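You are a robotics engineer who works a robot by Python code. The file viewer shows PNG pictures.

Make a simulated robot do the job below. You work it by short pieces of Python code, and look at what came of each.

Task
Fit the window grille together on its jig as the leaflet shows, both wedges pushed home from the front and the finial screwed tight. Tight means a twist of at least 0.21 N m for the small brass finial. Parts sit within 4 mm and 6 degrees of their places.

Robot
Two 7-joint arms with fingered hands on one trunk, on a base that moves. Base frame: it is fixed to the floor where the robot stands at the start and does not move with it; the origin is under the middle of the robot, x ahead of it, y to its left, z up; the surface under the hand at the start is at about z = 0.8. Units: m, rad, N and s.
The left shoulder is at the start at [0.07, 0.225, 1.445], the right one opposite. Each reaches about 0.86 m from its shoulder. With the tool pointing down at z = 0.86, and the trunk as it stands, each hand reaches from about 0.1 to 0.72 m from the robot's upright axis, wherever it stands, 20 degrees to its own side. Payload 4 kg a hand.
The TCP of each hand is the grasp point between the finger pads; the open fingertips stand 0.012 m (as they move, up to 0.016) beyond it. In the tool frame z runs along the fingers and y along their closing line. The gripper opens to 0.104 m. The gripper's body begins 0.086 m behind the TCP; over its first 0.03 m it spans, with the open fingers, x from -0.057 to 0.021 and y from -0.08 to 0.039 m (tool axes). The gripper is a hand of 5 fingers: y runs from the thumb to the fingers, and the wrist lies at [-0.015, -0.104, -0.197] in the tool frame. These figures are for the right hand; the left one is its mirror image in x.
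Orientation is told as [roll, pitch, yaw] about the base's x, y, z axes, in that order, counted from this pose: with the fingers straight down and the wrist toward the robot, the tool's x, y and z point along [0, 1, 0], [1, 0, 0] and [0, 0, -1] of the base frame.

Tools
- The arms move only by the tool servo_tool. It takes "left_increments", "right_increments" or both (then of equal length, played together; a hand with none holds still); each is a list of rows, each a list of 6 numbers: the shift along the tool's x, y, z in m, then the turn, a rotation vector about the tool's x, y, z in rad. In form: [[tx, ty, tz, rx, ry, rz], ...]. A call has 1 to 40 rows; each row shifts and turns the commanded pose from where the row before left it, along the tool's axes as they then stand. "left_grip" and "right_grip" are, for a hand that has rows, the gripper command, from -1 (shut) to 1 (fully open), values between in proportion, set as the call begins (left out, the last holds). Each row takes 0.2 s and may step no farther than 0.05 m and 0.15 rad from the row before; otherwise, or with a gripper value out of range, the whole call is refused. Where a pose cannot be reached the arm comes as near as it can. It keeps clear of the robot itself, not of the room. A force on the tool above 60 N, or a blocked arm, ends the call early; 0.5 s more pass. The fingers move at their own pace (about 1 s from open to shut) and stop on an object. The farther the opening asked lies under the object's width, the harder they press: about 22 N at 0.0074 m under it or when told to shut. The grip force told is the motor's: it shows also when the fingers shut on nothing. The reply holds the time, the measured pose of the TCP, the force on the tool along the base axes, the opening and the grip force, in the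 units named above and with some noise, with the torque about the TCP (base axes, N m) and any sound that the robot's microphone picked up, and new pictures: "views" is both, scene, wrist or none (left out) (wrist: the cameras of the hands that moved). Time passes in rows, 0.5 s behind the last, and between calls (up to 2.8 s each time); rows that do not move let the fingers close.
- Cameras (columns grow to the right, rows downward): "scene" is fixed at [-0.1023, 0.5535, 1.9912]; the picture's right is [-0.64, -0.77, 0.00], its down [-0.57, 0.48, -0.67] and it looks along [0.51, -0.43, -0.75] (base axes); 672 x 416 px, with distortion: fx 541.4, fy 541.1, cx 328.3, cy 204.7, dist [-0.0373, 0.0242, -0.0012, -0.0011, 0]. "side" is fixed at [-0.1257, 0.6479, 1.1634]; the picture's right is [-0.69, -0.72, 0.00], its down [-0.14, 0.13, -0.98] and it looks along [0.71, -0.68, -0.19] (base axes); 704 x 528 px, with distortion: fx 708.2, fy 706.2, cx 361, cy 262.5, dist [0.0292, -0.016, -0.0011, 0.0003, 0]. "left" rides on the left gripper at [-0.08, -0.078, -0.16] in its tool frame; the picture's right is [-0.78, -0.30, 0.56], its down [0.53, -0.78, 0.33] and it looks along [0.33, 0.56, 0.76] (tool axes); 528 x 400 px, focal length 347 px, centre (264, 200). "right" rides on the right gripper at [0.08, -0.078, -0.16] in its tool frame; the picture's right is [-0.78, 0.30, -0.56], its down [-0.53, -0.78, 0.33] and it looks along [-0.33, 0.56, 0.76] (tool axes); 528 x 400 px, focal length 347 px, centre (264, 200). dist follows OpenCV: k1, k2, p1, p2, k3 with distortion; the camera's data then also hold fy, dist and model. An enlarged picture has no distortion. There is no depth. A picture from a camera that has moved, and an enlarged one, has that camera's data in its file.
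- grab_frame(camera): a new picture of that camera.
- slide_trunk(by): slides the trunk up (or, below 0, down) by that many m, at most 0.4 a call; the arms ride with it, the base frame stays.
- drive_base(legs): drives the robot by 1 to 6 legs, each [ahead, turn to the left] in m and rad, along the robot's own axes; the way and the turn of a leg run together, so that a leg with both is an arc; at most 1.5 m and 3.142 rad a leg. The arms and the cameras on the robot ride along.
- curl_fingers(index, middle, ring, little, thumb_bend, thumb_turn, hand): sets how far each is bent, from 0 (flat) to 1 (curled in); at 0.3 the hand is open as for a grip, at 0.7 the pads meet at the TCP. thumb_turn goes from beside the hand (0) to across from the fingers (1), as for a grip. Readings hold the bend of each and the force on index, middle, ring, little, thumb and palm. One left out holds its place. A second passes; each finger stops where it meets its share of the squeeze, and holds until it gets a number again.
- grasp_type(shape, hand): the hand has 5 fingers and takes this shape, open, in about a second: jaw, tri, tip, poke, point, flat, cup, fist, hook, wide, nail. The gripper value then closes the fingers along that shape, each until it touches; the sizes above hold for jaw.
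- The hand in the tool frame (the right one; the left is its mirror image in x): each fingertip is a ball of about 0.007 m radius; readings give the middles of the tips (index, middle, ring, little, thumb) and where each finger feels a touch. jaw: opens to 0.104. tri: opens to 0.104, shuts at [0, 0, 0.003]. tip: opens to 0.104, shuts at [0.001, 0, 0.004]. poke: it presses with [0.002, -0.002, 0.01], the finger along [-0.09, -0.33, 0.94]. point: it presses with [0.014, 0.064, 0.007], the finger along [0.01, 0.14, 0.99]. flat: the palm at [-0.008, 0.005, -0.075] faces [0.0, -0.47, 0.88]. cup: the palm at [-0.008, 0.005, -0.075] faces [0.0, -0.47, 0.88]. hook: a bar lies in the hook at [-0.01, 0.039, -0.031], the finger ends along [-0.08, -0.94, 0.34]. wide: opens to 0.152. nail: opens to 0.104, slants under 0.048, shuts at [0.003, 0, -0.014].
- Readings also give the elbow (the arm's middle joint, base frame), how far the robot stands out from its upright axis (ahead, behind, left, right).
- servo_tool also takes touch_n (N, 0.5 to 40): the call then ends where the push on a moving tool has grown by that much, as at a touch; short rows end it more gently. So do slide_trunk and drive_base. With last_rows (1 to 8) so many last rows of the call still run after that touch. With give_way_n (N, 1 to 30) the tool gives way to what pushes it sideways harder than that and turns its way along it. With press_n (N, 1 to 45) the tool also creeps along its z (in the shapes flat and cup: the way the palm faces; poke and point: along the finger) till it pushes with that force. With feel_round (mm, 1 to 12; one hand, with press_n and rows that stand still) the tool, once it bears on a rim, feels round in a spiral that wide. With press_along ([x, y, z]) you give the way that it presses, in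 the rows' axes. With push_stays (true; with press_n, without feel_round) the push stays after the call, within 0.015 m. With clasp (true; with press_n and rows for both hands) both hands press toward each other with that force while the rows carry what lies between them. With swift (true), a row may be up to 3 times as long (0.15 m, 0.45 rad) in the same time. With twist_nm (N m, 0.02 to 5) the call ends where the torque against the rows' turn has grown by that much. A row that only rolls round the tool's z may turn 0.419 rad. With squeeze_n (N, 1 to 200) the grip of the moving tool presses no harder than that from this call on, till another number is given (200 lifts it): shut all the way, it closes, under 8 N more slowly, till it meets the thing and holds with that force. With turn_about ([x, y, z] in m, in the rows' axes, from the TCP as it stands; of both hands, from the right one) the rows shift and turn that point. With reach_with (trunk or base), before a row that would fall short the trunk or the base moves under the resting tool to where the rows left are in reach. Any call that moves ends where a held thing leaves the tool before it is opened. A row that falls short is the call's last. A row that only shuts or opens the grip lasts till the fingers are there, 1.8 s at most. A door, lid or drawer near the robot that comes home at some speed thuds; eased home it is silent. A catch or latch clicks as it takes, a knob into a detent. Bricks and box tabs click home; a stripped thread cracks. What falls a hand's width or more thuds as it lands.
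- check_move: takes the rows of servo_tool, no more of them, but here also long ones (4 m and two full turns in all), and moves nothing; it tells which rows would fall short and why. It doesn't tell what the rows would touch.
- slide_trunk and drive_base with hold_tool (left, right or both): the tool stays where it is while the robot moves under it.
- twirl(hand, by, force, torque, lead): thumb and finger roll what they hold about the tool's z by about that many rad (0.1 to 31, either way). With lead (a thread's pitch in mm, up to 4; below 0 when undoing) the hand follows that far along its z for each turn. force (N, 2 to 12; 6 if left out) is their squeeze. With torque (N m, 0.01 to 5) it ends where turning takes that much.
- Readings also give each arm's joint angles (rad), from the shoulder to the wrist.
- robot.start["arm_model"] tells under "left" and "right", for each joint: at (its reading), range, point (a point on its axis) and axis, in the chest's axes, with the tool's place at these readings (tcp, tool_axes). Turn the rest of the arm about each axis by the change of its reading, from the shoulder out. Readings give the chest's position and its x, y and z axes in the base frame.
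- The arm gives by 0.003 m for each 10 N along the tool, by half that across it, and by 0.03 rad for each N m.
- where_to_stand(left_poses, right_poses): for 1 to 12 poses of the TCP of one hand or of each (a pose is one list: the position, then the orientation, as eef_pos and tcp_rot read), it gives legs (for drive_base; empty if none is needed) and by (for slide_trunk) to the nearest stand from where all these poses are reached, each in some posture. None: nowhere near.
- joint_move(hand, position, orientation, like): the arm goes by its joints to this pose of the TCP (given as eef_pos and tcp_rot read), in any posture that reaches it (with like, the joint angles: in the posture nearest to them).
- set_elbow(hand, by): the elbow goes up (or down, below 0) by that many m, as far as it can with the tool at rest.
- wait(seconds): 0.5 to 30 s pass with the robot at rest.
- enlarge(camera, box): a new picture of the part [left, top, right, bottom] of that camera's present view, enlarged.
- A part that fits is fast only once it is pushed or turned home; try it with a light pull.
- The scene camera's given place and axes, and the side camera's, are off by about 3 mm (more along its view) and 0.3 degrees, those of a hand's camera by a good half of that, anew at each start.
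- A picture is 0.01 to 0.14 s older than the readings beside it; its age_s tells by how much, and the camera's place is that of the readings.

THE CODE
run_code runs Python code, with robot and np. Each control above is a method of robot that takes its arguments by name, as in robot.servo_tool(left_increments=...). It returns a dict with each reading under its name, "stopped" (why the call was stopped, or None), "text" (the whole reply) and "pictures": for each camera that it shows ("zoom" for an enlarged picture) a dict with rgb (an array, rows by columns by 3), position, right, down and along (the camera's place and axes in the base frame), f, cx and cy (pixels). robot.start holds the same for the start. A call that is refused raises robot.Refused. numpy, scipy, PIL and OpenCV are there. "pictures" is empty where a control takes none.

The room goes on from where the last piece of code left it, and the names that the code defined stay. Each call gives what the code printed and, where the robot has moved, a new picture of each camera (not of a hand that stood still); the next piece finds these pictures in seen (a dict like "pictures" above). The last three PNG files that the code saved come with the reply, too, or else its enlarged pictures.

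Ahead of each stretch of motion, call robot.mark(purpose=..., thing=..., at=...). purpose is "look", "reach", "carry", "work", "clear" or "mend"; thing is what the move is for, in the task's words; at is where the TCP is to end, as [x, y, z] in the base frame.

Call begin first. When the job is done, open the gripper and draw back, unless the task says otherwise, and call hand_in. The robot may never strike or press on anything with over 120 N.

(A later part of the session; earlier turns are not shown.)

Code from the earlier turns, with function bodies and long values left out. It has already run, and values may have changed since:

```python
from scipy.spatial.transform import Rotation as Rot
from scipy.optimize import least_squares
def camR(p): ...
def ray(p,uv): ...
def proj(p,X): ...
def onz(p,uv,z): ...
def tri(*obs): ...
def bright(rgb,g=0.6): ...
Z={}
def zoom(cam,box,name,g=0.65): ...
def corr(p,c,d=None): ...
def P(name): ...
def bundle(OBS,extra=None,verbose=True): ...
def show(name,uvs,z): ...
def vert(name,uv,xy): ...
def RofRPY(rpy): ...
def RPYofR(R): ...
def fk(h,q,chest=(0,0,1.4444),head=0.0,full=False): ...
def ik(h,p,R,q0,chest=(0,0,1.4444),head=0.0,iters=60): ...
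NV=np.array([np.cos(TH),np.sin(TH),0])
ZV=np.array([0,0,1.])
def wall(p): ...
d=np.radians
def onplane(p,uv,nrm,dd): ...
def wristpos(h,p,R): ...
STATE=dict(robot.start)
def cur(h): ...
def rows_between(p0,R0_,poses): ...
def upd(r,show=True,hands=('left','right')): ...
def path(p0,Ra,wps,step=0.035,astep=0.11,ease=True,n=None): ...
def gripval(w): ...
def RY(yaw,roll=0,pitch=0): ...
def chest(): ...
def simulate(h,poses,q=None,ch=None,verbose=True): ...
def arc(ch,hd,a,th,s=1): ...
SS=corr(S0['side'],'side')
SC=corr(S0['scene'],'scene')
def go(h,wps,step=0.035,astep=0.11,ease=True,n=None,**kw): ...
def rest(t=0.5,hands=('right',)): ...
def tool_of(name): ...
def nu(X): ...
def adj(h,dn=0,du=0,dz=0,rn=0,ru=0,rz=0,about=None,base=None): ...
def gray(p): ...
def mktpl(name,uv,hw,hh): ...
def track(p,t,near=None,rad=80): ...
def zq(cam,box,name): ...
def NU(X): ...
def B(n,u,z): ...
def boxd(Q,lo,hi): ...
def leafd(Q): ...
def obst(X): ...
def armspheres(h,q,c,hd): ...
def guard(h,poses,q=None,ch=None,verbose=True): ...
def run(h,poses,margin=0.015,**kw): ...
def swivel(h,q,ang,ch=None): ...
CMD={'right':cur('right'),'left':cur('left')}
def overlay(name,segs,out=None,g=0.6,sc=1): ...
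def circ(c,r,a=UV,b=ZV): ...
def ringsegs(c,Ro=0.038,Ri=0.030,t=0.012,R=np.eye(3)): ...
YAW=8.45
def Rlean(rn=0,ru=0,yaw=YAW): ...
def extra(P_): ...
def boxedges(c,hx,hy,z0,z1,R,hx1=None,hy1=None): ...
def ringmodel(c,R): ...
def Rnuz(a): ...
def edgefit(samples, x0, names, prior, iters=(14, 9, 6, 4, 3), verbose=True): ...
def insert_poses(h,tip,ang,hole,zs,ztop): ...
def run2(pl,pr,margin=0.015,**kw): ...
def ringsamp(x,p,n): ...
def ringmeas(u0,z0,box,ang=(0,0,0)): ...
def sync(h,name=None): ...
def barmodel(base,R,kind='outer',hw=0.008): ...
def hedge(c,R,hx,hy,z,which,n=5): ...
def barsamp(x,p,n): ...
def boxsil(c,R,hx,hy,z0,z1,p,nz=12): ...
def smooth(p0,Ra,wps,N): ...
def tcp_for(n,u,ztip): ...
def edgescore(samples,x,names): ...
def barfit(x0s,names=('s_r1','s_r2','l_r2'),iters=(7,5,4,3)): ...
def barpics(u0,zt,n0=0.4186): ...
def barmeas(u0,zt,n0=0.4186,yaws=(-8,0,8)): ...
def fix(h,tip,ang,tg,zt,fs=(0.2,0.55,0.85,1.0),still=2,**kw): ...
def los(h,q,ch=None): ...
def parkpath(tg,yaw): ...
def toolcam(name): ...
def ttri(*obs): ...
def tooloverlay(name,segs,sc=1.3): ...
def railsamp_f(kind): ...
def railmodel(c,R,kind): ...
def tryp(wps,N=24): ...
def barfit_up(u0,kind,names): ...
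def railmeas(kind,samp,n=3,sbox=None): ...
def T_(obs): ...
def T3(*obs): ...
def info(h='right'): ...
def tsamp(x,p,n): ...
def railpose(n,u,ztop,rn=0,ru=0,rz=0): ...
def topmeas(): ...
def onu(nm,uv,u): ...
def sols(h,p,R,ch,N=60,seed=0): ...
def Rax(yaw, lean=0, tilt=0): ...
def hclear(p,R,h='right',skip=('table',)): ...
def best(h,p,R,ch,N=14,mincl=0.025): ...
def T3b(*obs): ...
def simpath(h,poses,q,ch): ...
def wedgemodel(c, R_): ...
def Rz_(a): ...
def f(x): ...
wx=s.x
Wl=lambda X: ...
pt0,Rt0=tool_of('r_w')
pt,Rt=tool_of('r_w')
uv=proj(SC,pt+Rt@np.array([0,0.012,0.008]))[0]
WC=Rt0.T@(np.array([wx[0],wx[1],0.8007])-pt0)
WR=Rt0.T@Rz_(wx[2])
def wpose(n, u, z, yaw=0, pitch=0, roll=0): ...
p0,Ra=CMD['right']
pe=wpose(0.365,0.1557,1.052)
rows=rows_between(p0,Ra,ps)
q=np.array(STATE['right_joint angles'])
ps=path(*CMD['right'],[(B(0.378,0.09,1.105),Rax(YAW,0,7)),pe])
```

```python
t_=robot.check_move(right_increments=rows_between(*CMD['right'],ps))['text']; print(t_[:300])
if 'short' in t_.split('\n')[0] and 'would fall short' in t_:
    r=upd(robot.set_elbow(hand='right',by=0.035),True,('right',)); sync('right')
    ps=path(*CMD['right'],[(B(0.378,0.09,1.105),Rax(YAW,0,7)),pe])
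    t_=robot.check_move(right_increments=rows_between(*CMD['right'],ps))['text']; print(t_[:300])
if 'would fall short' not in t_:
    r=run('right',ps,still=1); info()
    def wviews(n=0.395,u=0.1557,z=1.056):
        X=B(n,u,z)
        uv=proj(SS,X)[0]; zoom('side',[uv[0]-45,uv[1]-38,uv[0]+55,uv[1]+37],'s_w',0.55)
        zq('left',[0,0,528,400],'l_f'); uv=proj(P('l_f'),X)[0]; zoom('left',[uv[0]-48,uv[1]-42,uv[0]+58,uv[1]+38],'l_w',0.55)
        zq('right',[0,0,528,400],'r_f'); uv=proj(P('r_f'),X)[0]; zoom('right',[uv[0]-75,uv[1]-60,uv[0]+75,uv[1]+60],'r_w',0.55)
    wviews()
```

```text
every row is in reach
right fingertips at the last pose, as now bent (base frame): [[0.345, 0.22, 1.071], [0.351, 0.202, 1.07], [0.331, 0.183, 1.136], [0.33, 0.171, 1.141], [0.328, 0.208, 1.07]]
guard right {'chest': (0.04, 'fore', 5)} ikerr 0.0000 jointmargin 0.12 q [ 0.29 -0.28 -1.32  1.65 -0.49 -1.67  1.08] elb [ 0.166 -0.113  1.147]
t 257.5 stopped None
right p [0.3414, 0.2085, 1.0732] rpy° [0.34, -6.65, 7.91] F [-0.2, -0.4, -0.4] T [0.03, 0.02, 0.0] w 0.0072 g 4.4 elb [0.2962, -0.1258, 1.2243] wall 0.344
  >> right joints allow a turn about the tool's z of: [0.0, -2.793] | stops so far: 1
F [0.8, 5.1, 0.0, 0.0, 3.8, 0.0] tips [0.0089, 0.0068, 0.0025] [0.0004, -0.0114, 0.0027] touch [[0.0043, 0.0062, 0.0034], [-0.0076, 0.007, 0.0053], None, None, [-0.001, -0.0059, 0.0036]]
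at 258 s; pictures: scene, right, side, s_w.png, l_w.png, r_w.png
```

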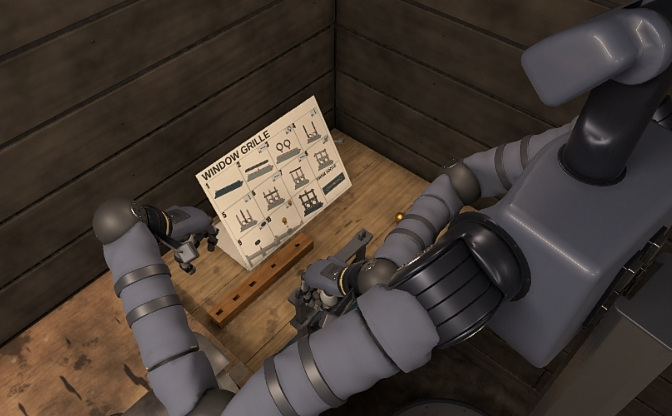

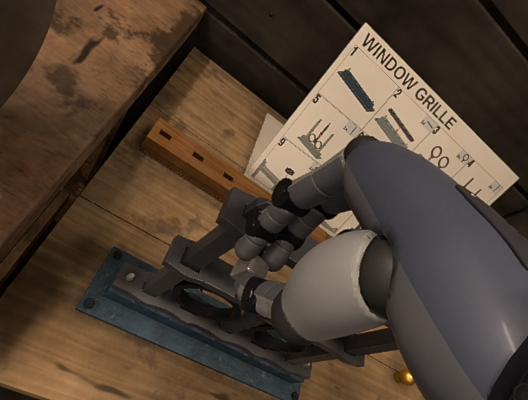

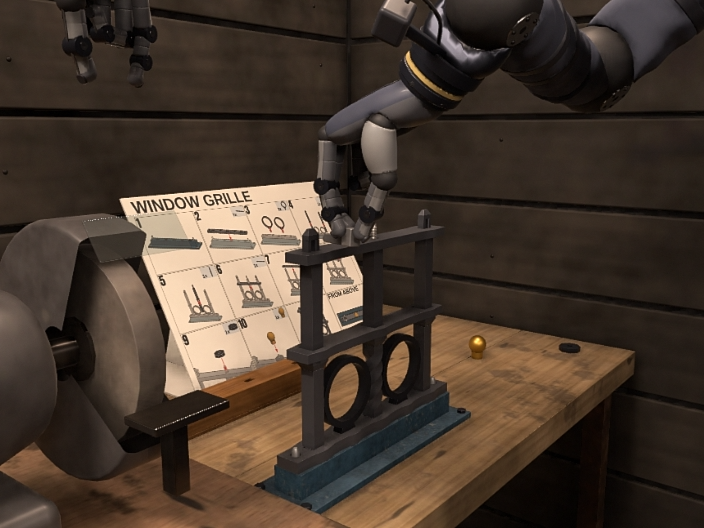

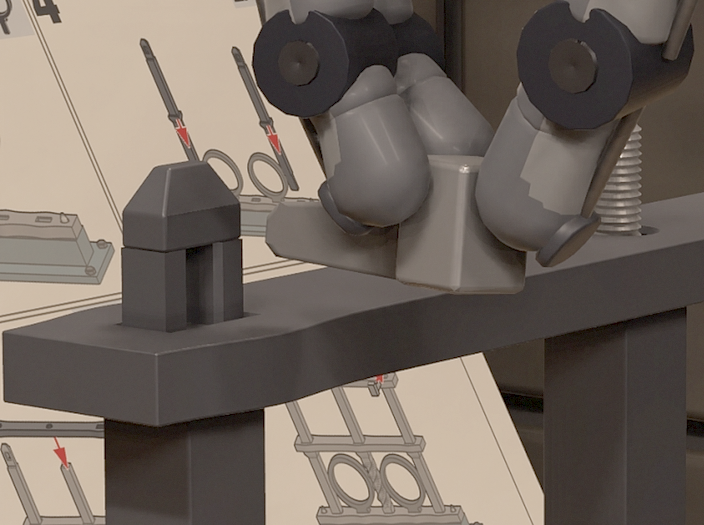

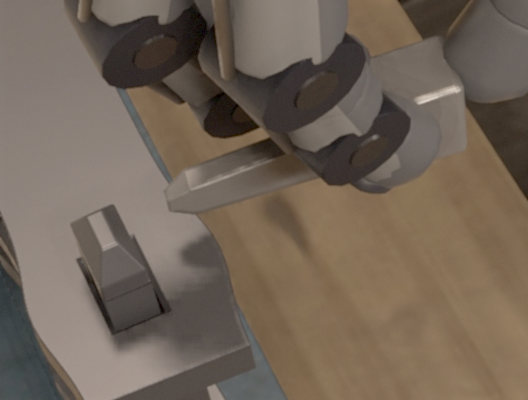

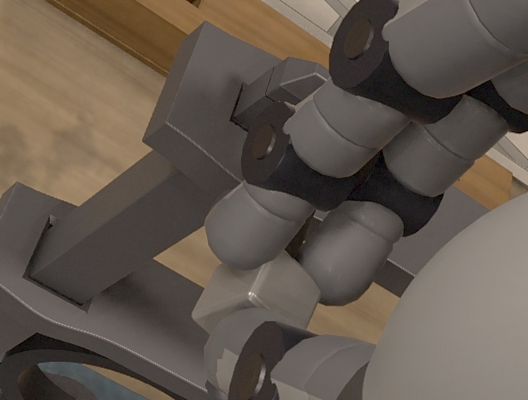

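```python
def fitpts(obs,x0,prior):
    def pose(x): return B(*x[:3]),Rz_(YAW+x[3])@Rot.from_euler('yx',[x[4],x[5]],degrees=True).as_matrix()
    def f(x):
        c,R_=pose(x); r_=list((x-x0)/prior)
        for nm,M,uv in obs: r_+=list((proj(P(nm),c+R_@np.array(M))[0]-uv)/2.5)
        return np.array(r_)
    s=least_squares(f,x0,x_scale=prior); print(np.round(s.x[:3],4),np.round(s.x[3:],1),'res px',np.round(s.fun[6:]*2.5).astype(int).tolist()); return s.x,pose(s.x)
H=0.0058
wob=[('s_w',(-H,H,.0162),(465,168)),('s_w',(-H,H,.0002),(457,293)),('s_w',(-H,-H,.0002),(525,292)),('s_w',(H,H,.0002),(397,284)),('s_w',(.0335,.0025,.008),(281,203)),
('l_w',(-H,H,.0162),(461,87)),('l_w',(-H,-H,.0162),(441,37)),('l_w',(-H,H,.0002),(466,150)),('l_w',(.0335,.0025,.008),(188,188)),('l_w',(.0335,-.0025,.008),(183,171)),('l_w',(.0335,.0025,0),(194,213))]
xw,(cw,Rw)=fitpts(wob,np.array([0.367,0.155,1.054,0,0,0]),np.array([.005]*3+[6,6,6]))
tob=[('s_w',(-.004,.008,0),(167,331)),('s_w',(-.004,-.008,0),(243,317)),('s_w',(.004,.008,0),(122,326)),('s_w',(-.004,.008,.0105),(167,250)),('s_w',(.004,.008,.0105),(123,247)),('s_w',(-.004,-.008,.0105),(241,238)),
('l_w',(-.004,.008,0),(162,313)),('l_w',(.004,.008,0),(114,332)),('l_w',(-.004,.008,.0105),(152,281)),('l_w',(.004,.008,.0105),(105,301)),('l_w',(0,0,.0215),(100,229)),('s_w',(0,0,.0215),(180,165))]
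xt,(ct,Rt_)=fitpts(tob,np.array([0.418,0.1557,1.0466,0,0,0]),np.array([.005]*3+[2,1,1]))
print('tip',NU(cw+Rw@np.array([.0372,0,0])))
pt,Rt=tool_of('r_w'); print('from hand',NU(pt+Rt@WC),NU(pt+Rt@(WC+WR@np.array([.0372,0,0]))))
for nm in('s_w','l_w'): overlay(nm,wedgemodel(cw,Rw),g=0.55,sc=1.3)
print('slot edges u',[NU(onplane(P('s_w'),uv,NV,xt[0]-0.004)) for uv in((167,250),(187,247),(213,243),(241,238),(187,326))])
```

```text
[0.3683 0.1567 1.0563] [-9.7 -0.1  5.9] res px [4, 0, 3, -2, 1, -1, 3, -3, 7, -5, -4, 7, -3, 5, -5, 5, 3, 3, 2, -1, 4, 5]
[0.4178 0.1558 1.0468] [ 2.  -0.1  1. ] res px [3, -2, 1, -3, 2, -3, 2, 2, 1, -1, 3, 1, -3, 2, 1, 3, -2, 6, 0, 7, -1, 5, 4, -2]
tip [0.405  0.1505 1.0564]
from hand [0.3696 0.1549 1.0549] [0.4068 0.1546 1.0549]
slot edges u [array([0.4138, 0.1636, 1.0578]), array([0.4138, 0.1596, 1.0577]), array([0.4138, 0.1543, 1.0576]), array([0.4138, 0.1484, 1.0575]), array([0.4138, 0.1598, 1.0468])]
at 258 s; pictures: s_w.png, l_w.png
```

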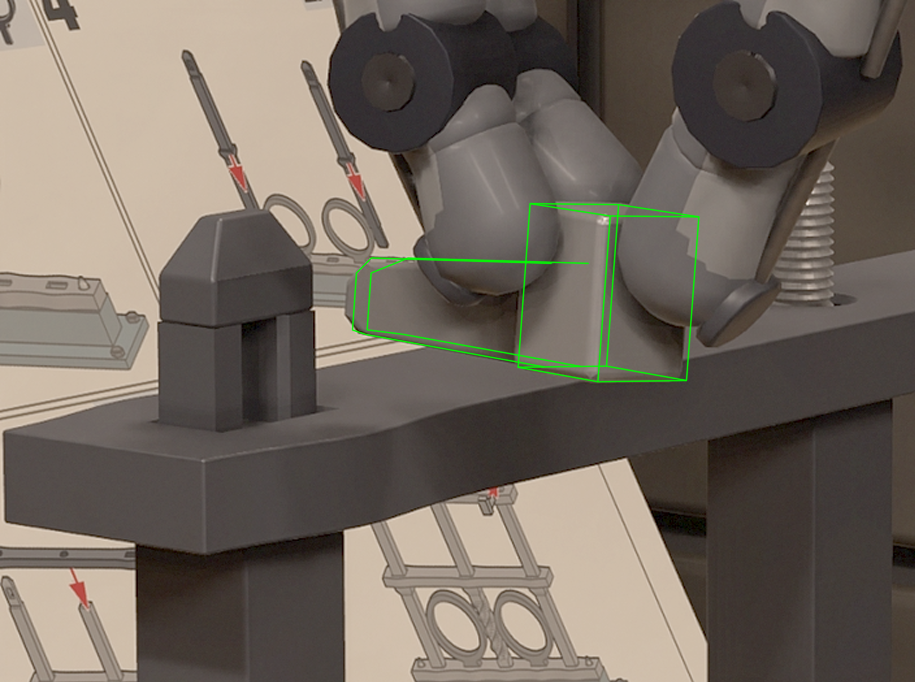

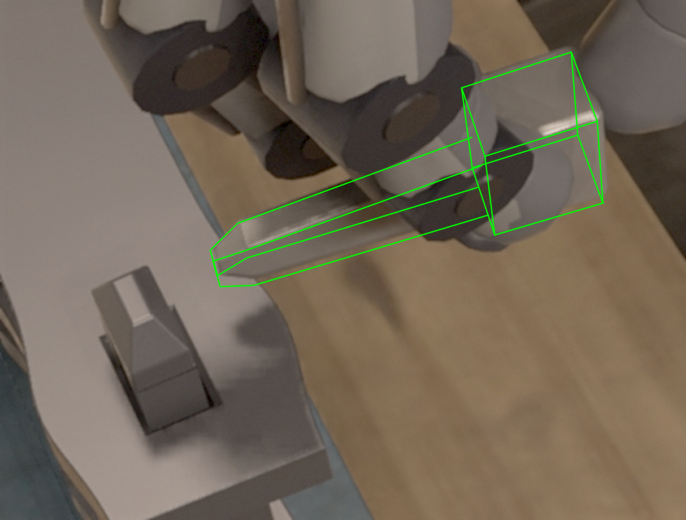

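```python
def wpose_of(x): return B(*x[:3]),Rz_(YAW+np.degrees(x[3]))@Rot.from_euler('yx',[x[4],x[5]]).as_matrix()
h6=0.0059
def seg(a,b,n=6,t0=0.12,t1=0.88):
    a=np.array(a);b=np.array(b);t=np.linspace(t0,t1,n)[:,None]; return a+(b-a)*t,np.tile((b-a)/np.linalg.norm(b-a),(n,1))
def wsegs(n,x):
    zr,zn,L=x[6],x[7],x[8]
    zt=lambda a:zr+(zn-zr)*(a-h6)/(0.0335-h6)
    if n[0]=='s': return [seg((-h6,h6,0),(h6,h6,0)),seg((-h6,h6,0),(-h6,-h6,0)),seg((-h6,-h6,0),(-h6,-h6,0.005),3),seg((0.009,.0025,0),(.033,.0025,0),10),seg((.026,-.0025,zt(.026)),(.0335,-.0025,zn),4),seg((L,.001,0),(L,.001,.006),4),seg((-h6,-h6,.0165),(h6*0.3,-h6,.0165),3),seg((h6,h6,0),(h6,h6,.007),4)]
    if n[0]=='l': return [seg((.017,.0025,0),(.033,.0025,0),8),seg((.021,-.0025,zt(.021)),(.0335,-.0025,zn),6),seg((-h6,-h6,.0165),(0.003,-h6,.0165),5),seg((-h6,-h6,.0165),(-h6,h6,.0165),5),seg((-h6,h6,0),(-h6,h6,.0165),6),seg((-h6,h6,0),(-0.002,h6,0),3),seg((L,.001,0),(L,.001,.006),4)]
    if n[0]=='r': return [seg((-h6,h6,0),(h6,h6,0),6),seg((-h6,h6,0),(-h6,-0.002,0),3),seg((-h6,-h6,.0165),(0.002,-h6,.0165),5),seg((h6,h6,0),(h6,h6,.005),3),seg((h6,0.003,.0165),(h6,-0.003,.0165),3)]
def wsamp(x,p,n):
    c,R_=wpose_of(x); S=wsegs(n,x); X=np.concatenate([s[0] for s in S]);T=np.concatenate([s[1] for s in S]); return c+X@R_.T,T@R_.T,np.ones(len(X),bool)
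x0=np.array([0.3685,0.1555,1.0555,d(-4),d(-2),d(2),.0105,.008,.038]); pr=np.array([.003]*3+[.1,.1,.1,.001,.001,.001])
for names in(['s_w','l_w'],['s_w','l_w','r_w']):
    x=edgefit(wsamp,x0,names,pr,iters=(16,10,6,4,3)); print(np.round(x[:3],4),np.round(np.degrees(x[3:6]),1),x[6:]); cw,Rw=wpose_of(x); print('tip',NU(cw+Rw@np.array([x[8],0,0])))
    if len(names)==2:
        xw=x
        for nm in('s_w','l_w','r_w'): overlay(nm,wedgemodel(cw,Rw),g=0.55,sc=1.3)
```

```text
n [('s_w', 37), ('l_w', 24)] med res 0.9 sd [0.0001 0.0002 0.0001 0.0116 0.0056 0.0207 0.001  0.0003 0.0004]
[0.3685 0.1573 1.0564] [ 0.3 -2.   9.7] [0.0101 0.008  0.0374]
tip [0.4059 0.1573 1.0577]
n [('s_w', 37), ('l_w', 24), ('r_w', 9)] med res 0.85 sd [0.0001 0.0002 0.0001 0.0104 0.0055 0.0168 0.0009 0.0002 0.0004]
[0.3684 0.1574 1.0564] [ 0.1 -2.   9.9] [0.0102 0.0079 0.0375]
tip [0.4059 0.1572 1.0577]
at 258 s; pictures: s_w.png, l_w.png, r_w.png
```

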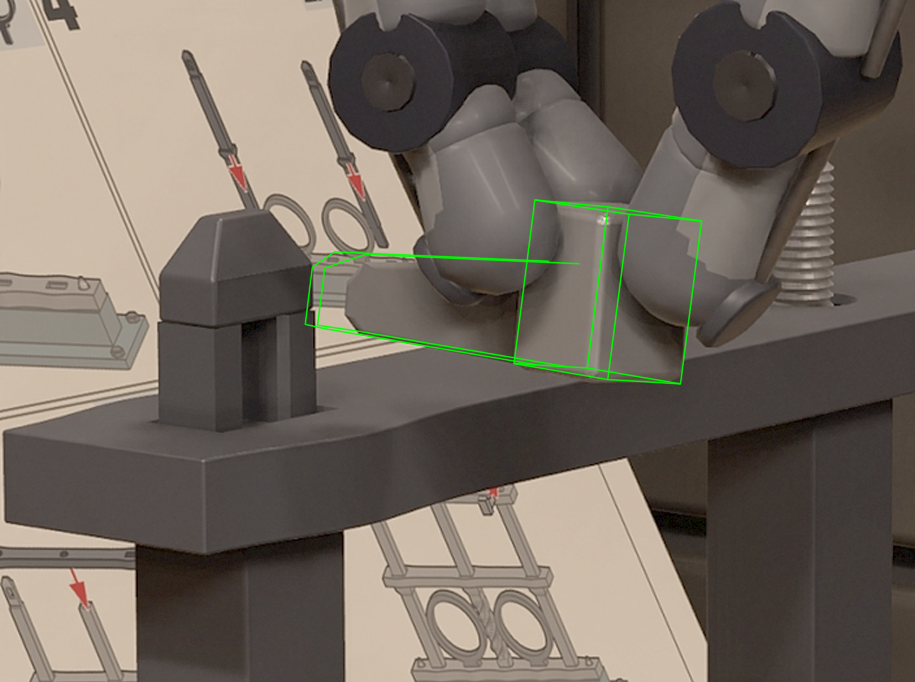

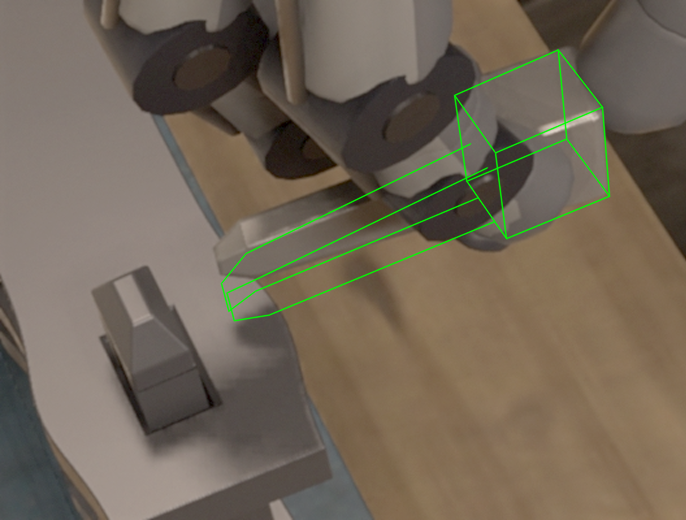

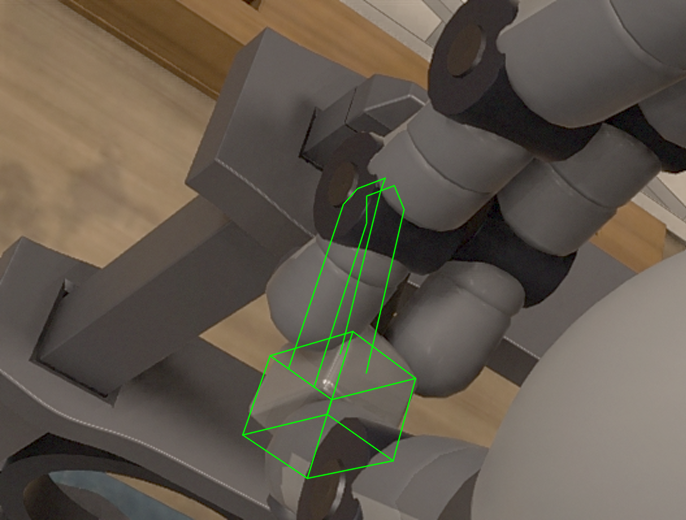

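```python
x0=np.array([0.3683,0.1567,1.0562,d(-10),d(-1),d(4),.0105,.008,.0385]); pr=np.array([.003]*3+[.1,.1,.1,.001,.001,.001])
x=edgefit(wsamp,x0,['s_w','l_w'],pr,iters=(8,6,4,3)); print(np.round(x[:3],4),np.round(np.degrees(x[3:6]),1),x[6:]); cw,Rw=wpose_of(x); print('tip',NU(cw+Rw@np.array([x[8],0,0])))
xw=x
for nm in('s_w','l_w','r_w'): overlay(nm,wedgemodel(cw,Rw),g=0.55,sc=1.3)
```

```text
n [('s_w', 29), ('l_w', 35)] med res 0.5 sd [0.0001 0.0002 0.0001 0.0078 0.0051 0.0215 0.0008 0.0003 0.0002]
[0.3671 0.1557 1.0561] [-9.5  0.5  5.4] [0.0105 0.0075 0.0386]
tip [0.4052 0.1493 1.0558]
at 258 s; pictures: s_w.png, l_w.png, r_w.png
```

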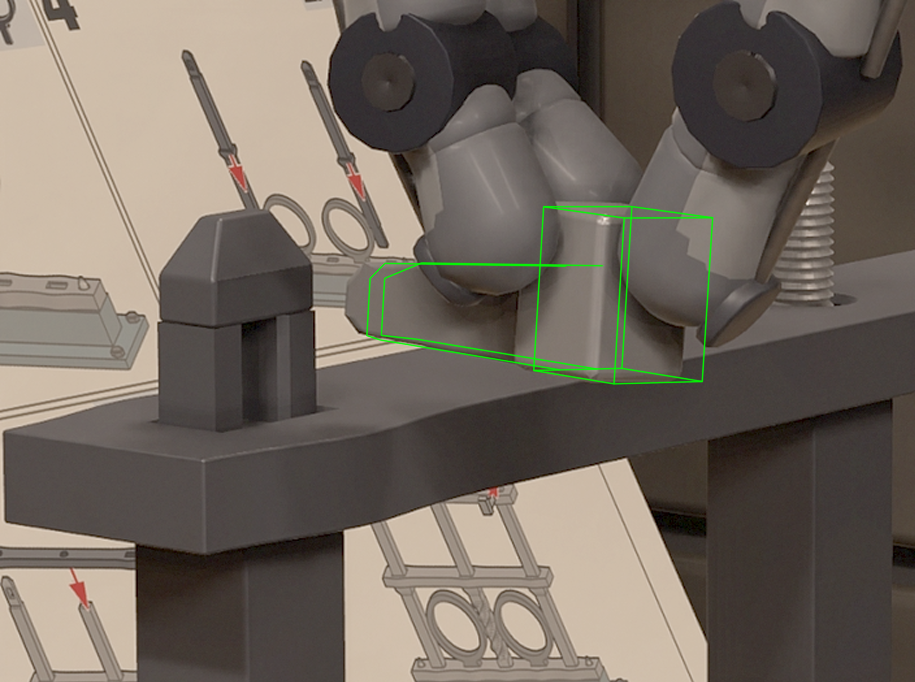

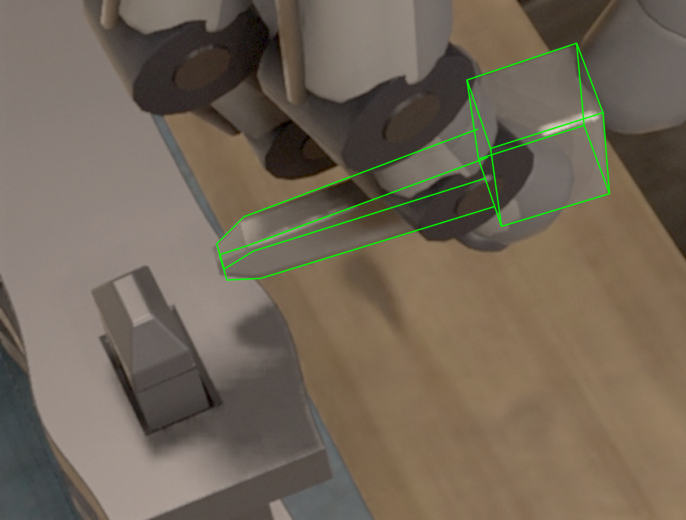

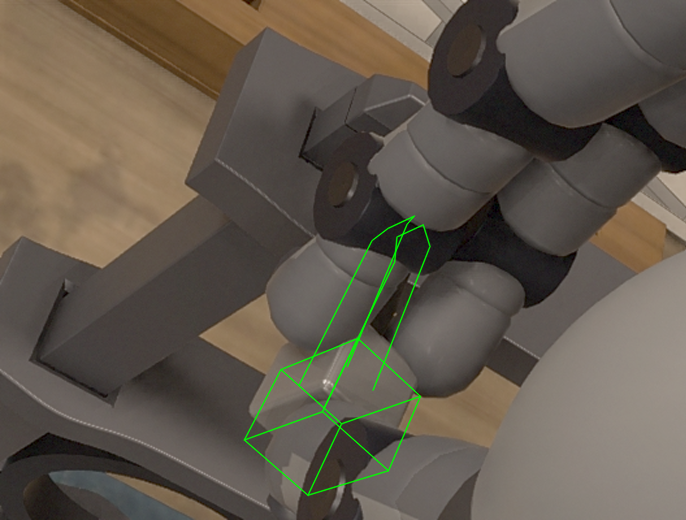

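```python
pt,Rt=sync('right')
cw=B(0.3682,0.1565,1.0562); Rw=Rz_(YAW-9.6)@Rot.from_euler('yx',[-0.3,5.2],degrees=True).as_matrix()
WC=Rt.T@(cw-pt); WR=Rt.T@Rw
pe=wpose(0.3712,0.1558,1.0485)
ps=path(pt,Rt,[pe],step=0.01,astep=0.05)
t_=robot.check_move(right_increments=rows_between(pt,Rt,ps))['text']; print(t_[:200])
if 'would fall short' not in t_:
    r=run('right',ps,still=1); info(); wviews()
```

```text
every row is in reach
right fingertips at the last pose, as now bent (base frame): [[0.346, 0.222, 1.062], [0.355, 0.206, 1.063], [0.338, 0.189, 1.13], [0.34, 0.178, 1.136], [0.331, 0.207, 1.061]]
guard right {'chest': (0.056, 'fore', 0)} ikerr 0.0001 jointmargin 0.15 q [ 0.85 -0.24 -1.7   1.63  0.13 -1.7   1.45] elb [ 0.308 -0.126  1.236]
t 259.1 stopped None
right p [0.3424, 0.21, 1.0663] rpy° [-4.53, -5.56, 18.28] F [-0.3, 0.0, -0.4] T [0.02, 0.0, 0.01] w 0.0073 g 4.2 elb [0.2879, -0.13, 1.214] wall 0.341
  >> right joints allow a turn about the tool's z of: [0.0, -2.443] | stops so far: 1
F [0.6, 4.7, 0.0, 0.0, 3.9, 0.0] tips [0.0089, 0.0068, 0.0025] [0.0004, -0.0114, 0.0027] touch [[0.0046, 0.0061, 0.004], [-0.0085, 0.006, 0.0041], None, None, [-0.0001, -0.006, 0.003]]
at 259 s; pictures: scene, right, side, s_w.png, l_w.png, r_w.png
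```

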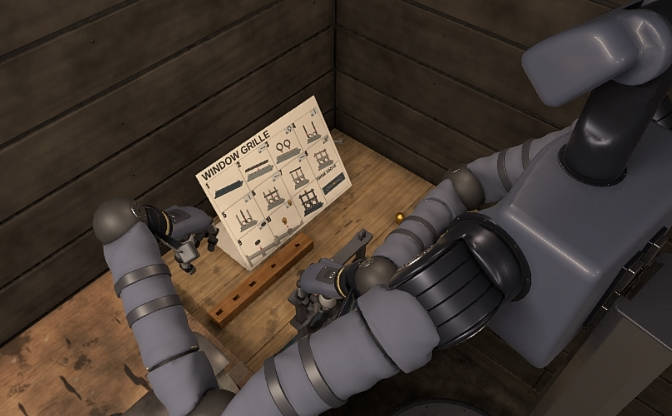

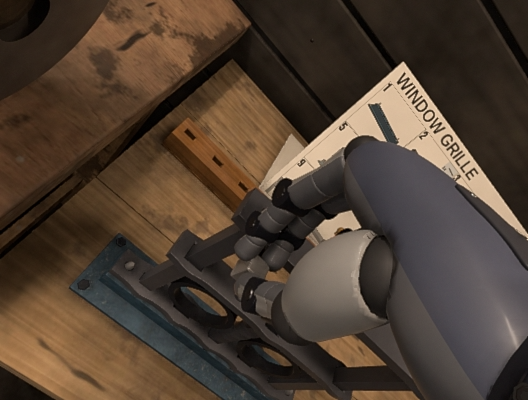

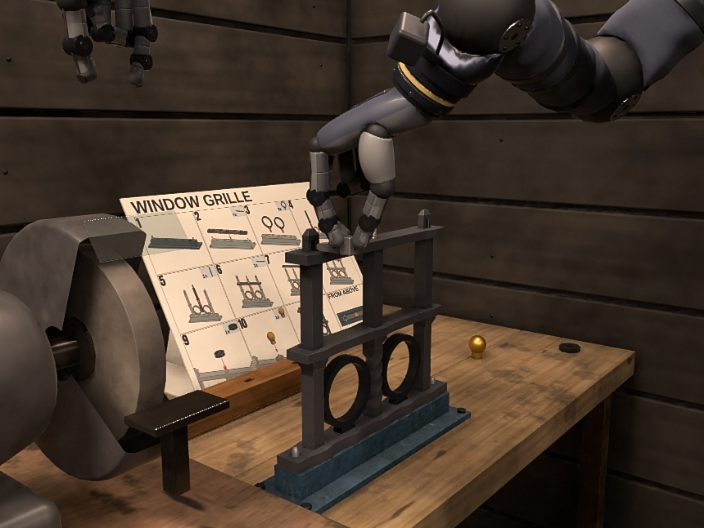

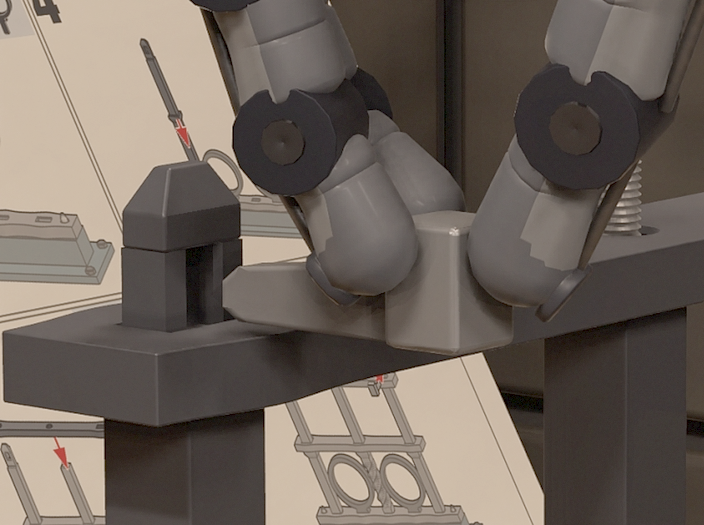

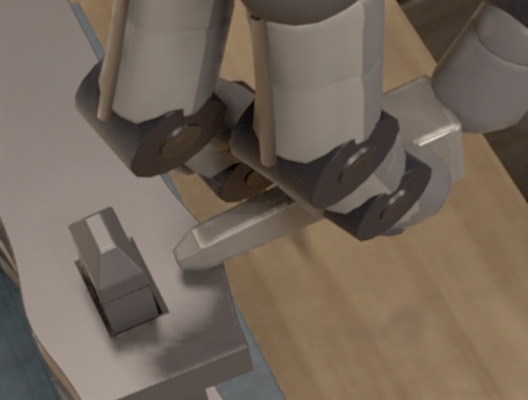

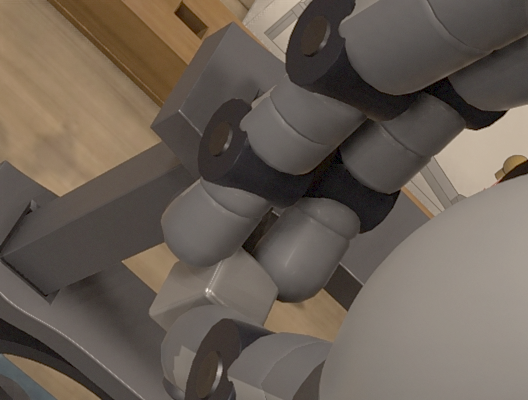

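```python
wob=[('s_w',(-H,H,.0162),(453,227)),('s_w',(-H,H,.0002),(451,354)),('s_w',(-H,-H,.0002),(513,344)),('s_w',(H,H,.0002),(386,344)),('s_w',(.0335,.0025,.008),(242,266)),('s_w',(.0335,.0025,0),(242,322)),
('l_w',(-H,H,.0162),(458,124)),('l_w',(-H,-H,.0162),(429,76)),('l_w',(-H,H,.0002),(463,177)),('l_w',(.0335,.0025,.008),(200,247)),('l_w',(.0335,-.0025,.008),(190,230)),('l_w',(.0335,.0025,0),(209,269))]
xw,(cw,Rw)=fitpts(wob,np.array([0.371,0.1558,1.049,0,0,0]),np.array([.005]*3+[6,6,6]))
tob=[('s_w',(-.004,.008,0),(167,331)),('s_w',(.004,.008,0),(122,326)),('s_w',(-.004,.008,.0105),(167,250)),('s_w',(.004,.008,.0105),(123,247)),('s_w',(-.004,-.008,.0105),(241,238)),
('l_w',(-.004,.008,0),(160,315)),('l_w',(.004,.008,0),(112,334)),('l_w',(-.004,.008,.0105),(151,283)),('l_w',(.004,.008,.0105),(103,303)),('l_w',(0,0,.0215),(98,231)),('s_w',(0,0,.0215),(180,165))]
xt,_=fitpts(tob,np.array([0.418,0.1557,1.0466,0,0,0]),np.array([.005]*3+[1,1,1]))
print('tip',NU(cw+Rw@np.array([.038,0,0])))
for nm in('s_w','l_w'): overlay(nm,wedgemodel(cw,Rw),g=0.55,sc=1.3)
```

```text
[0.3693 0.1583 1.0489] [-1.   0.8  2.9] res px [5, 0, 5, -4, -1, -1, 1, -2, 4, -3, 3, 0, -2, 6, -4, 5, -2, 7, 3, 3, 2, -1, 1, 4]
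[0.4176 0.1558 1.0469] [0.8 0.2 0.6] res px [2, -3, 3, -3, 2, 2, 1, -1, 4, 0, -3, 2, 1, 2, -3, 7, 0, 7, 0, 5, 4, -3]
tip [0.4073 0.1577 1.0484]
at 259 s; pictures: s_w.png, l_w.png
```

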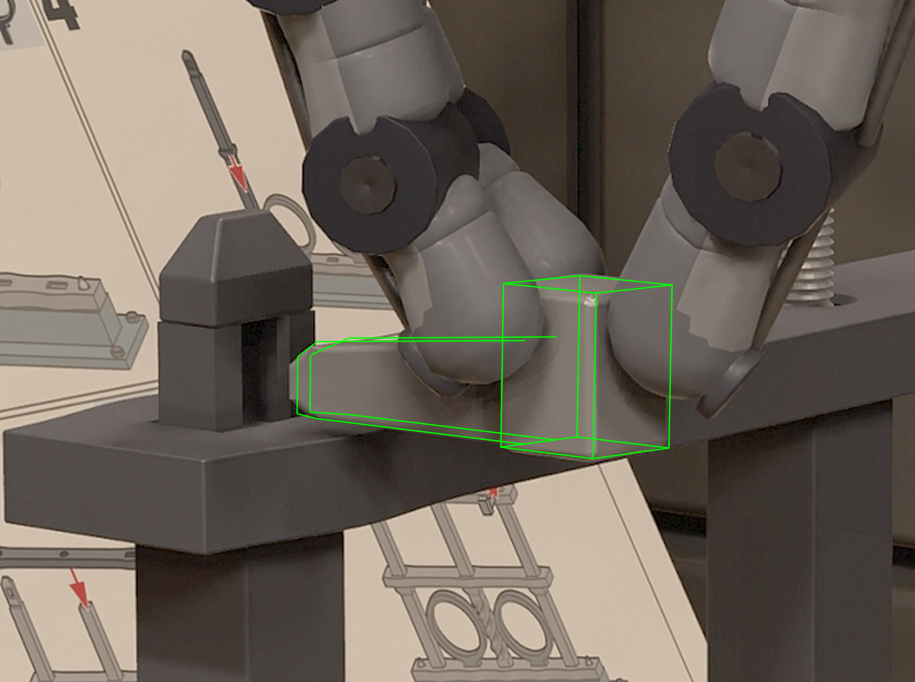

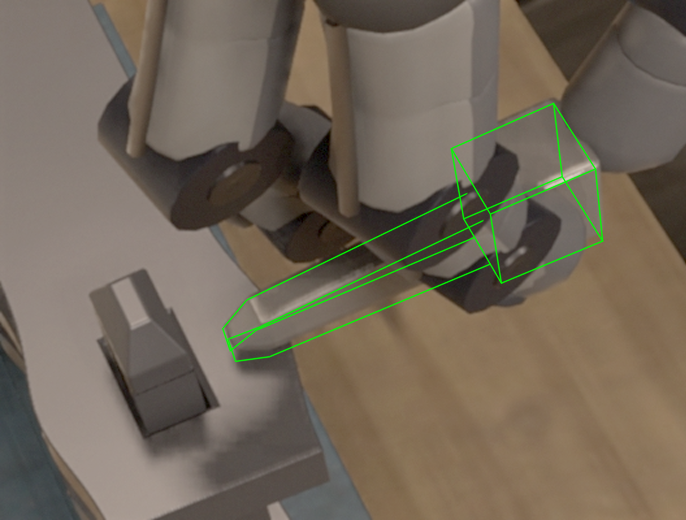

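```python
robot.mark(purpose='work',thing='first wedge',at=[float(v) for v in B(0.39,0.155,1.065)])
sync('right')
p1=adj('right',dn=0.002,du=-0.0021,dz=-0.0009)
ps=[p1,p1]+[(p1[0]+s*NV,p1[1]) for s in np.arange(0.003,0.0215,0.003)]
r=run('right',ps,touch_n=2.5); info(); wviews()
```

```text
guard right {} ikerr 0.0000 jointmargin 0.17 q [ 0.78 -0.23 -1.61  1.59  0.05 -1.67  1.33] elb [ 0.295 -0.131  1.219]
t 261.5 stopped None
right p [0.3635, 0.2118, 1.0647] rpy° [-4.53, -5.56, 18.28] F [-1.5, 0.6, 0.1] T [0.03, -0.04, 0.04] w 0.0074 g 3.7 elb [0.2943, -0.1305, 1.2162] wall 0.340
  >> right joints allow a turn about the tool's z of: [0.0, -2.443] | stops so far: 1
F [0.7, 6.1, 0.1, 0.0, 4.1, 0.0] tips [0.0089, 0.0068, 0.0025] [0.0004, -0.0114, 0.0027] touch [[0.0038, 0.006, 0.0047], [-0.0081, 0.006, 0.0052], None, None, [-0.0011, -0.0059, 0.003]]
at 261 s; pictures: scene, right, side, s_w.png, l_w.png, r_w.png
```

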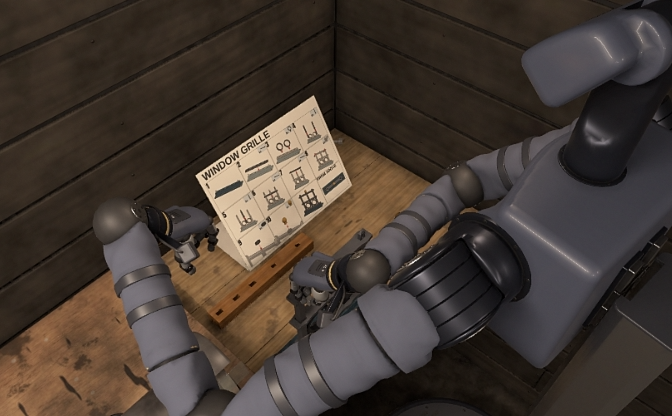

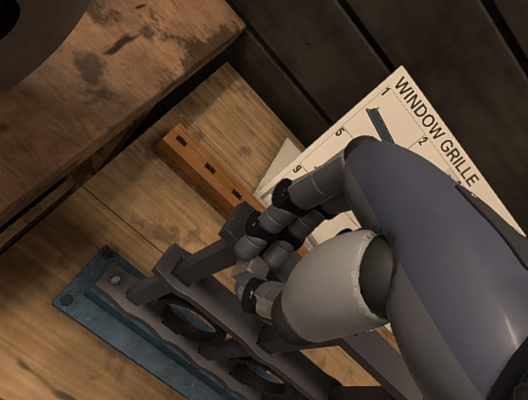

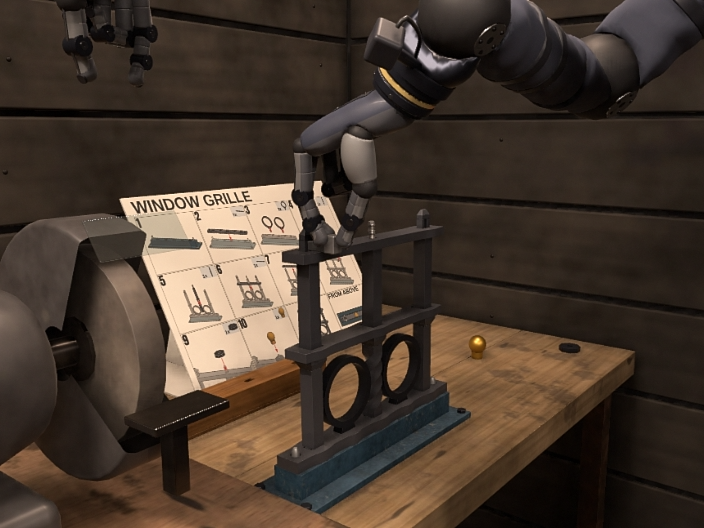

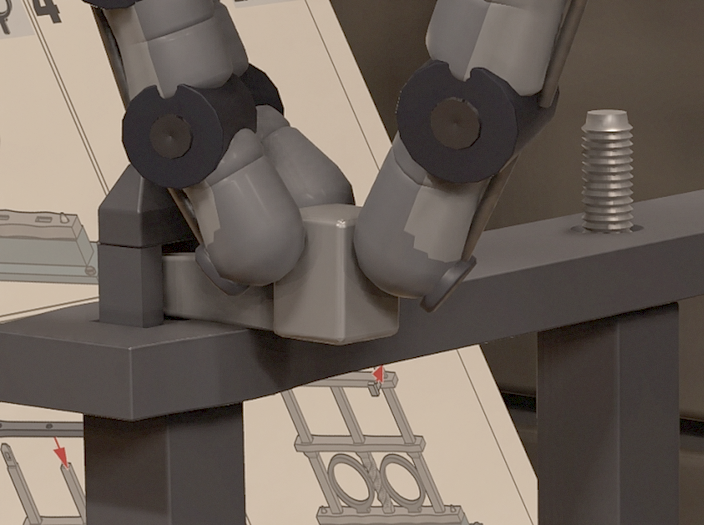

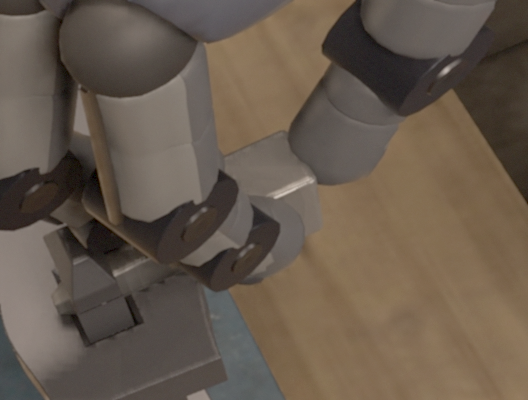

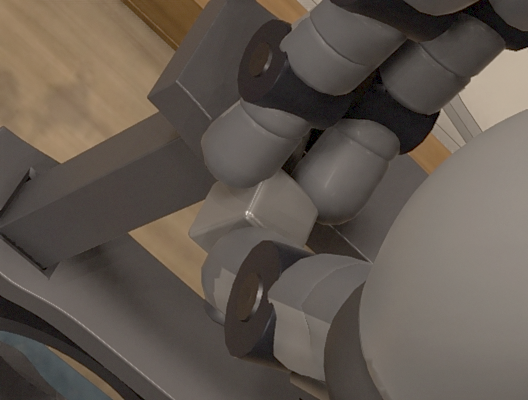

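```python
p0,Ra=CMD['right']
ps=[(p0-0.002*NV,Ra),(p0-0.0038*NV,Ra),(p0-0.0038*NV+0.002*ZV,Ra),(p0-0.003*NV+0.009*ZV,Ra),(p0-0.002*NV+0.017*ZV,Ra),(p0+0.021*ZV,Ra)]
r=run('right',ps,grip=gripval(0.016)); info(); print(STATE['right_fingertips']); wviews()
```

```text
guard right {} ikerr 0.0001 jointmargin 0.16 q [ 0.8  -0.24 -1.57  1.63  0.07 -1.71  1.31] elb [ 0.299 -0.128  1.224]
t 263.1 stopped None
right p [0.3646, 0.2127, 1.086] rpy° [-4.53, -5.56, 18.28] F [-0.6, 0.7, 0.0] T [-0.01, -0.03, 0.02] w 0.0154 g 0.1 elb [0.2968, -0.1272, 1.2223] wall 0.343
  >> right joints allow a turn about the tool's z of: [0.0, -2.443] | stops so far: 1
F [0.1, 0.0, 0.0, 0.0, 0.1, 0.1] tips [0.0097, 0.0155, 0.004] [-0.0002, -0.0161, 0.003] touch [[0.0038, 0.006, 0.0047], [-0.0081, 0.006, 0.0052], None, None, [-0.0011, -0.0059, 0.003]]
[[0.0097, 0.0155, 0.004], [-0.0089, 0.0148, 0.004], [-0.0248, -0.0066, -0.0563], [-0.0359, -0.008, -0.0625], [-0.0002, -0.0161, 0.003]]
at 263 s; pictures: scene, right, side, s_w.png, l_w.png, r_w.png
```

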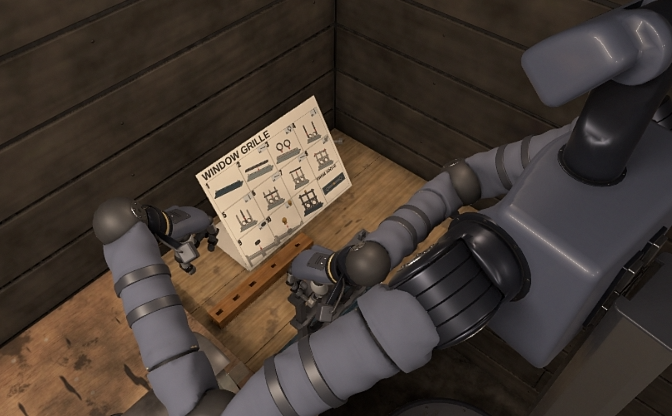

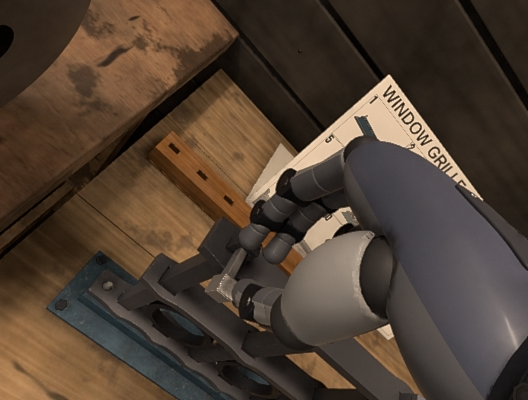

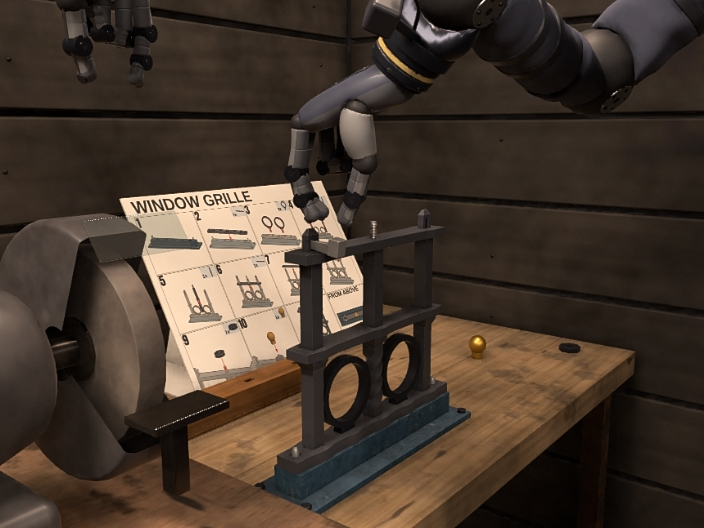

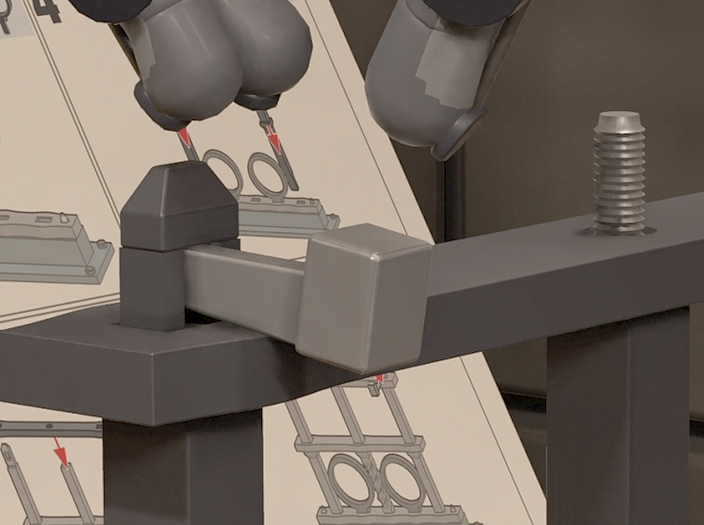

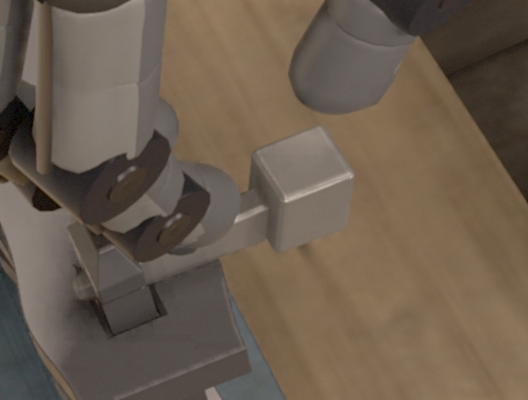

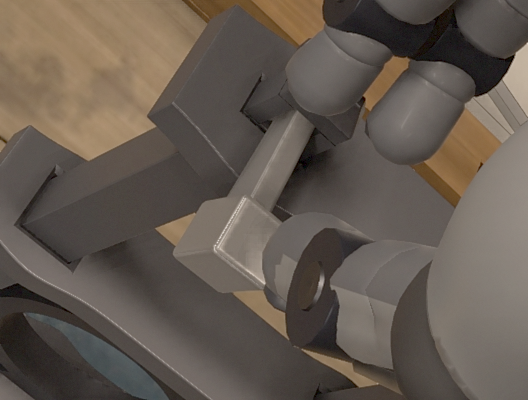

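```python
wob=[('s_w',(-H,H,.0162),(376,258)),('s_w',(-H,H,.0002),(366,373)),('s_w',(-H,-H,.0002),(420,361)),('s_w',(H,H,.0002),(297,351)),('s_w',(-H,-H,.0162),(431,246)),('s_w',(H,H,.0162),(309,237)),
('l_w',(-H,H,.0162),(352,175)),('l_w',(-H,-H,.0162),(320,127)),('l_w',(-H,H,.0002),(347,226)),('l_w',(H,H,.0162),(283,200)),('l_w',(H,-H,.0162),(252,152)),('l_w',(H,H,.0002),(279,252))]
xw,(cw,Rw)=fitpts(wob,np.array([0.389,0.1558,1.046,0,-6,0]),np.array([.005]*3+[6,6,6]))
back=cw+Rw@np.array([-0.006,0,0.011]); print('back face',NU(back))
pt,Rt=sync('right')
TH=np.array([-0.0001,-0.0364,0.0036])
Rq=Rax(YAW+6,2,6)
pq=B(NU(back)[0]-0.0075-0.004,0.1562,1.056)-Rq@TH
ps=[(pt+(pq-pt)*[0.4,0.4,0],Rt)]+path(pt+(pq-pt)*[0.4,0.4,0],Rt,[(np.r_[pq[:2],pt[2]-0.002],Rq),(pq,Rq)],n=6)
print(robot.check_move(right_increments=rows_between(pt,Rt,ps+[(pq+0.03*NV,Rq)]))['text'][:150])
r=run('right',ps,grip=gripval(0.056),margin=0.01); print(STATE['right_fingertips']); wviews()
pt,Rt=tool_of('r_w'); print(NU(pt+Rt@np.array(STATE['right_fingertips'][4])))
```

```text
[0.3868 0.1553 1.0448] [ 1.2 -8.1  0.6] res px [5, -4, 2, -1, 2, -1, 3, -1, 4, -2, 4, -3, 1, 3, 2, 3, -2, 6, -3, 6, -1, 6, -3, 6]
back face [0.3794 0.155  1.0549]
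every row is in reach
right fingertips at the last pose, as now bent (base frame): [[0.419, 0.234, 1.06], [0.424, 0.216, 1.061], [0.4, 0.196, 1.12], [
guard right {} ikerr 0.0001 jointmargin 0.15 q [ 0.76 -0.24 -1.58  1.55  0.02 -1.64  1.37] elb [ 0.29  -0.128  1.215]
t 264.8 stopped None
right p [0.376, 0.2164, 1.063] rpy° [-2.01, -6.25, 14.5] F [0.1, -0.6, -0.2] T [0.02, 0.03, 0.02] w 0.0549 g 0.0 elb [0.287, -0.1316, 1.2143] wall 0.340
  >> right joints allow a turn about the tool's z of: [0.0, -2.443] | stops so far: 1
[[0.0091, 0.0343, 0.0042], [-0.0084, 0.035, 0.0034], [-0.0248, -0.0065, -0.0544], [-0.0359, -0.0077, -0.0622], [0.0003, -0.0357, 0.0035]]
[0.3702 0.1542 1.0564]
at 265 s; pictures: scene, right, side, s_w.png, l_w.png, r_w.png
```

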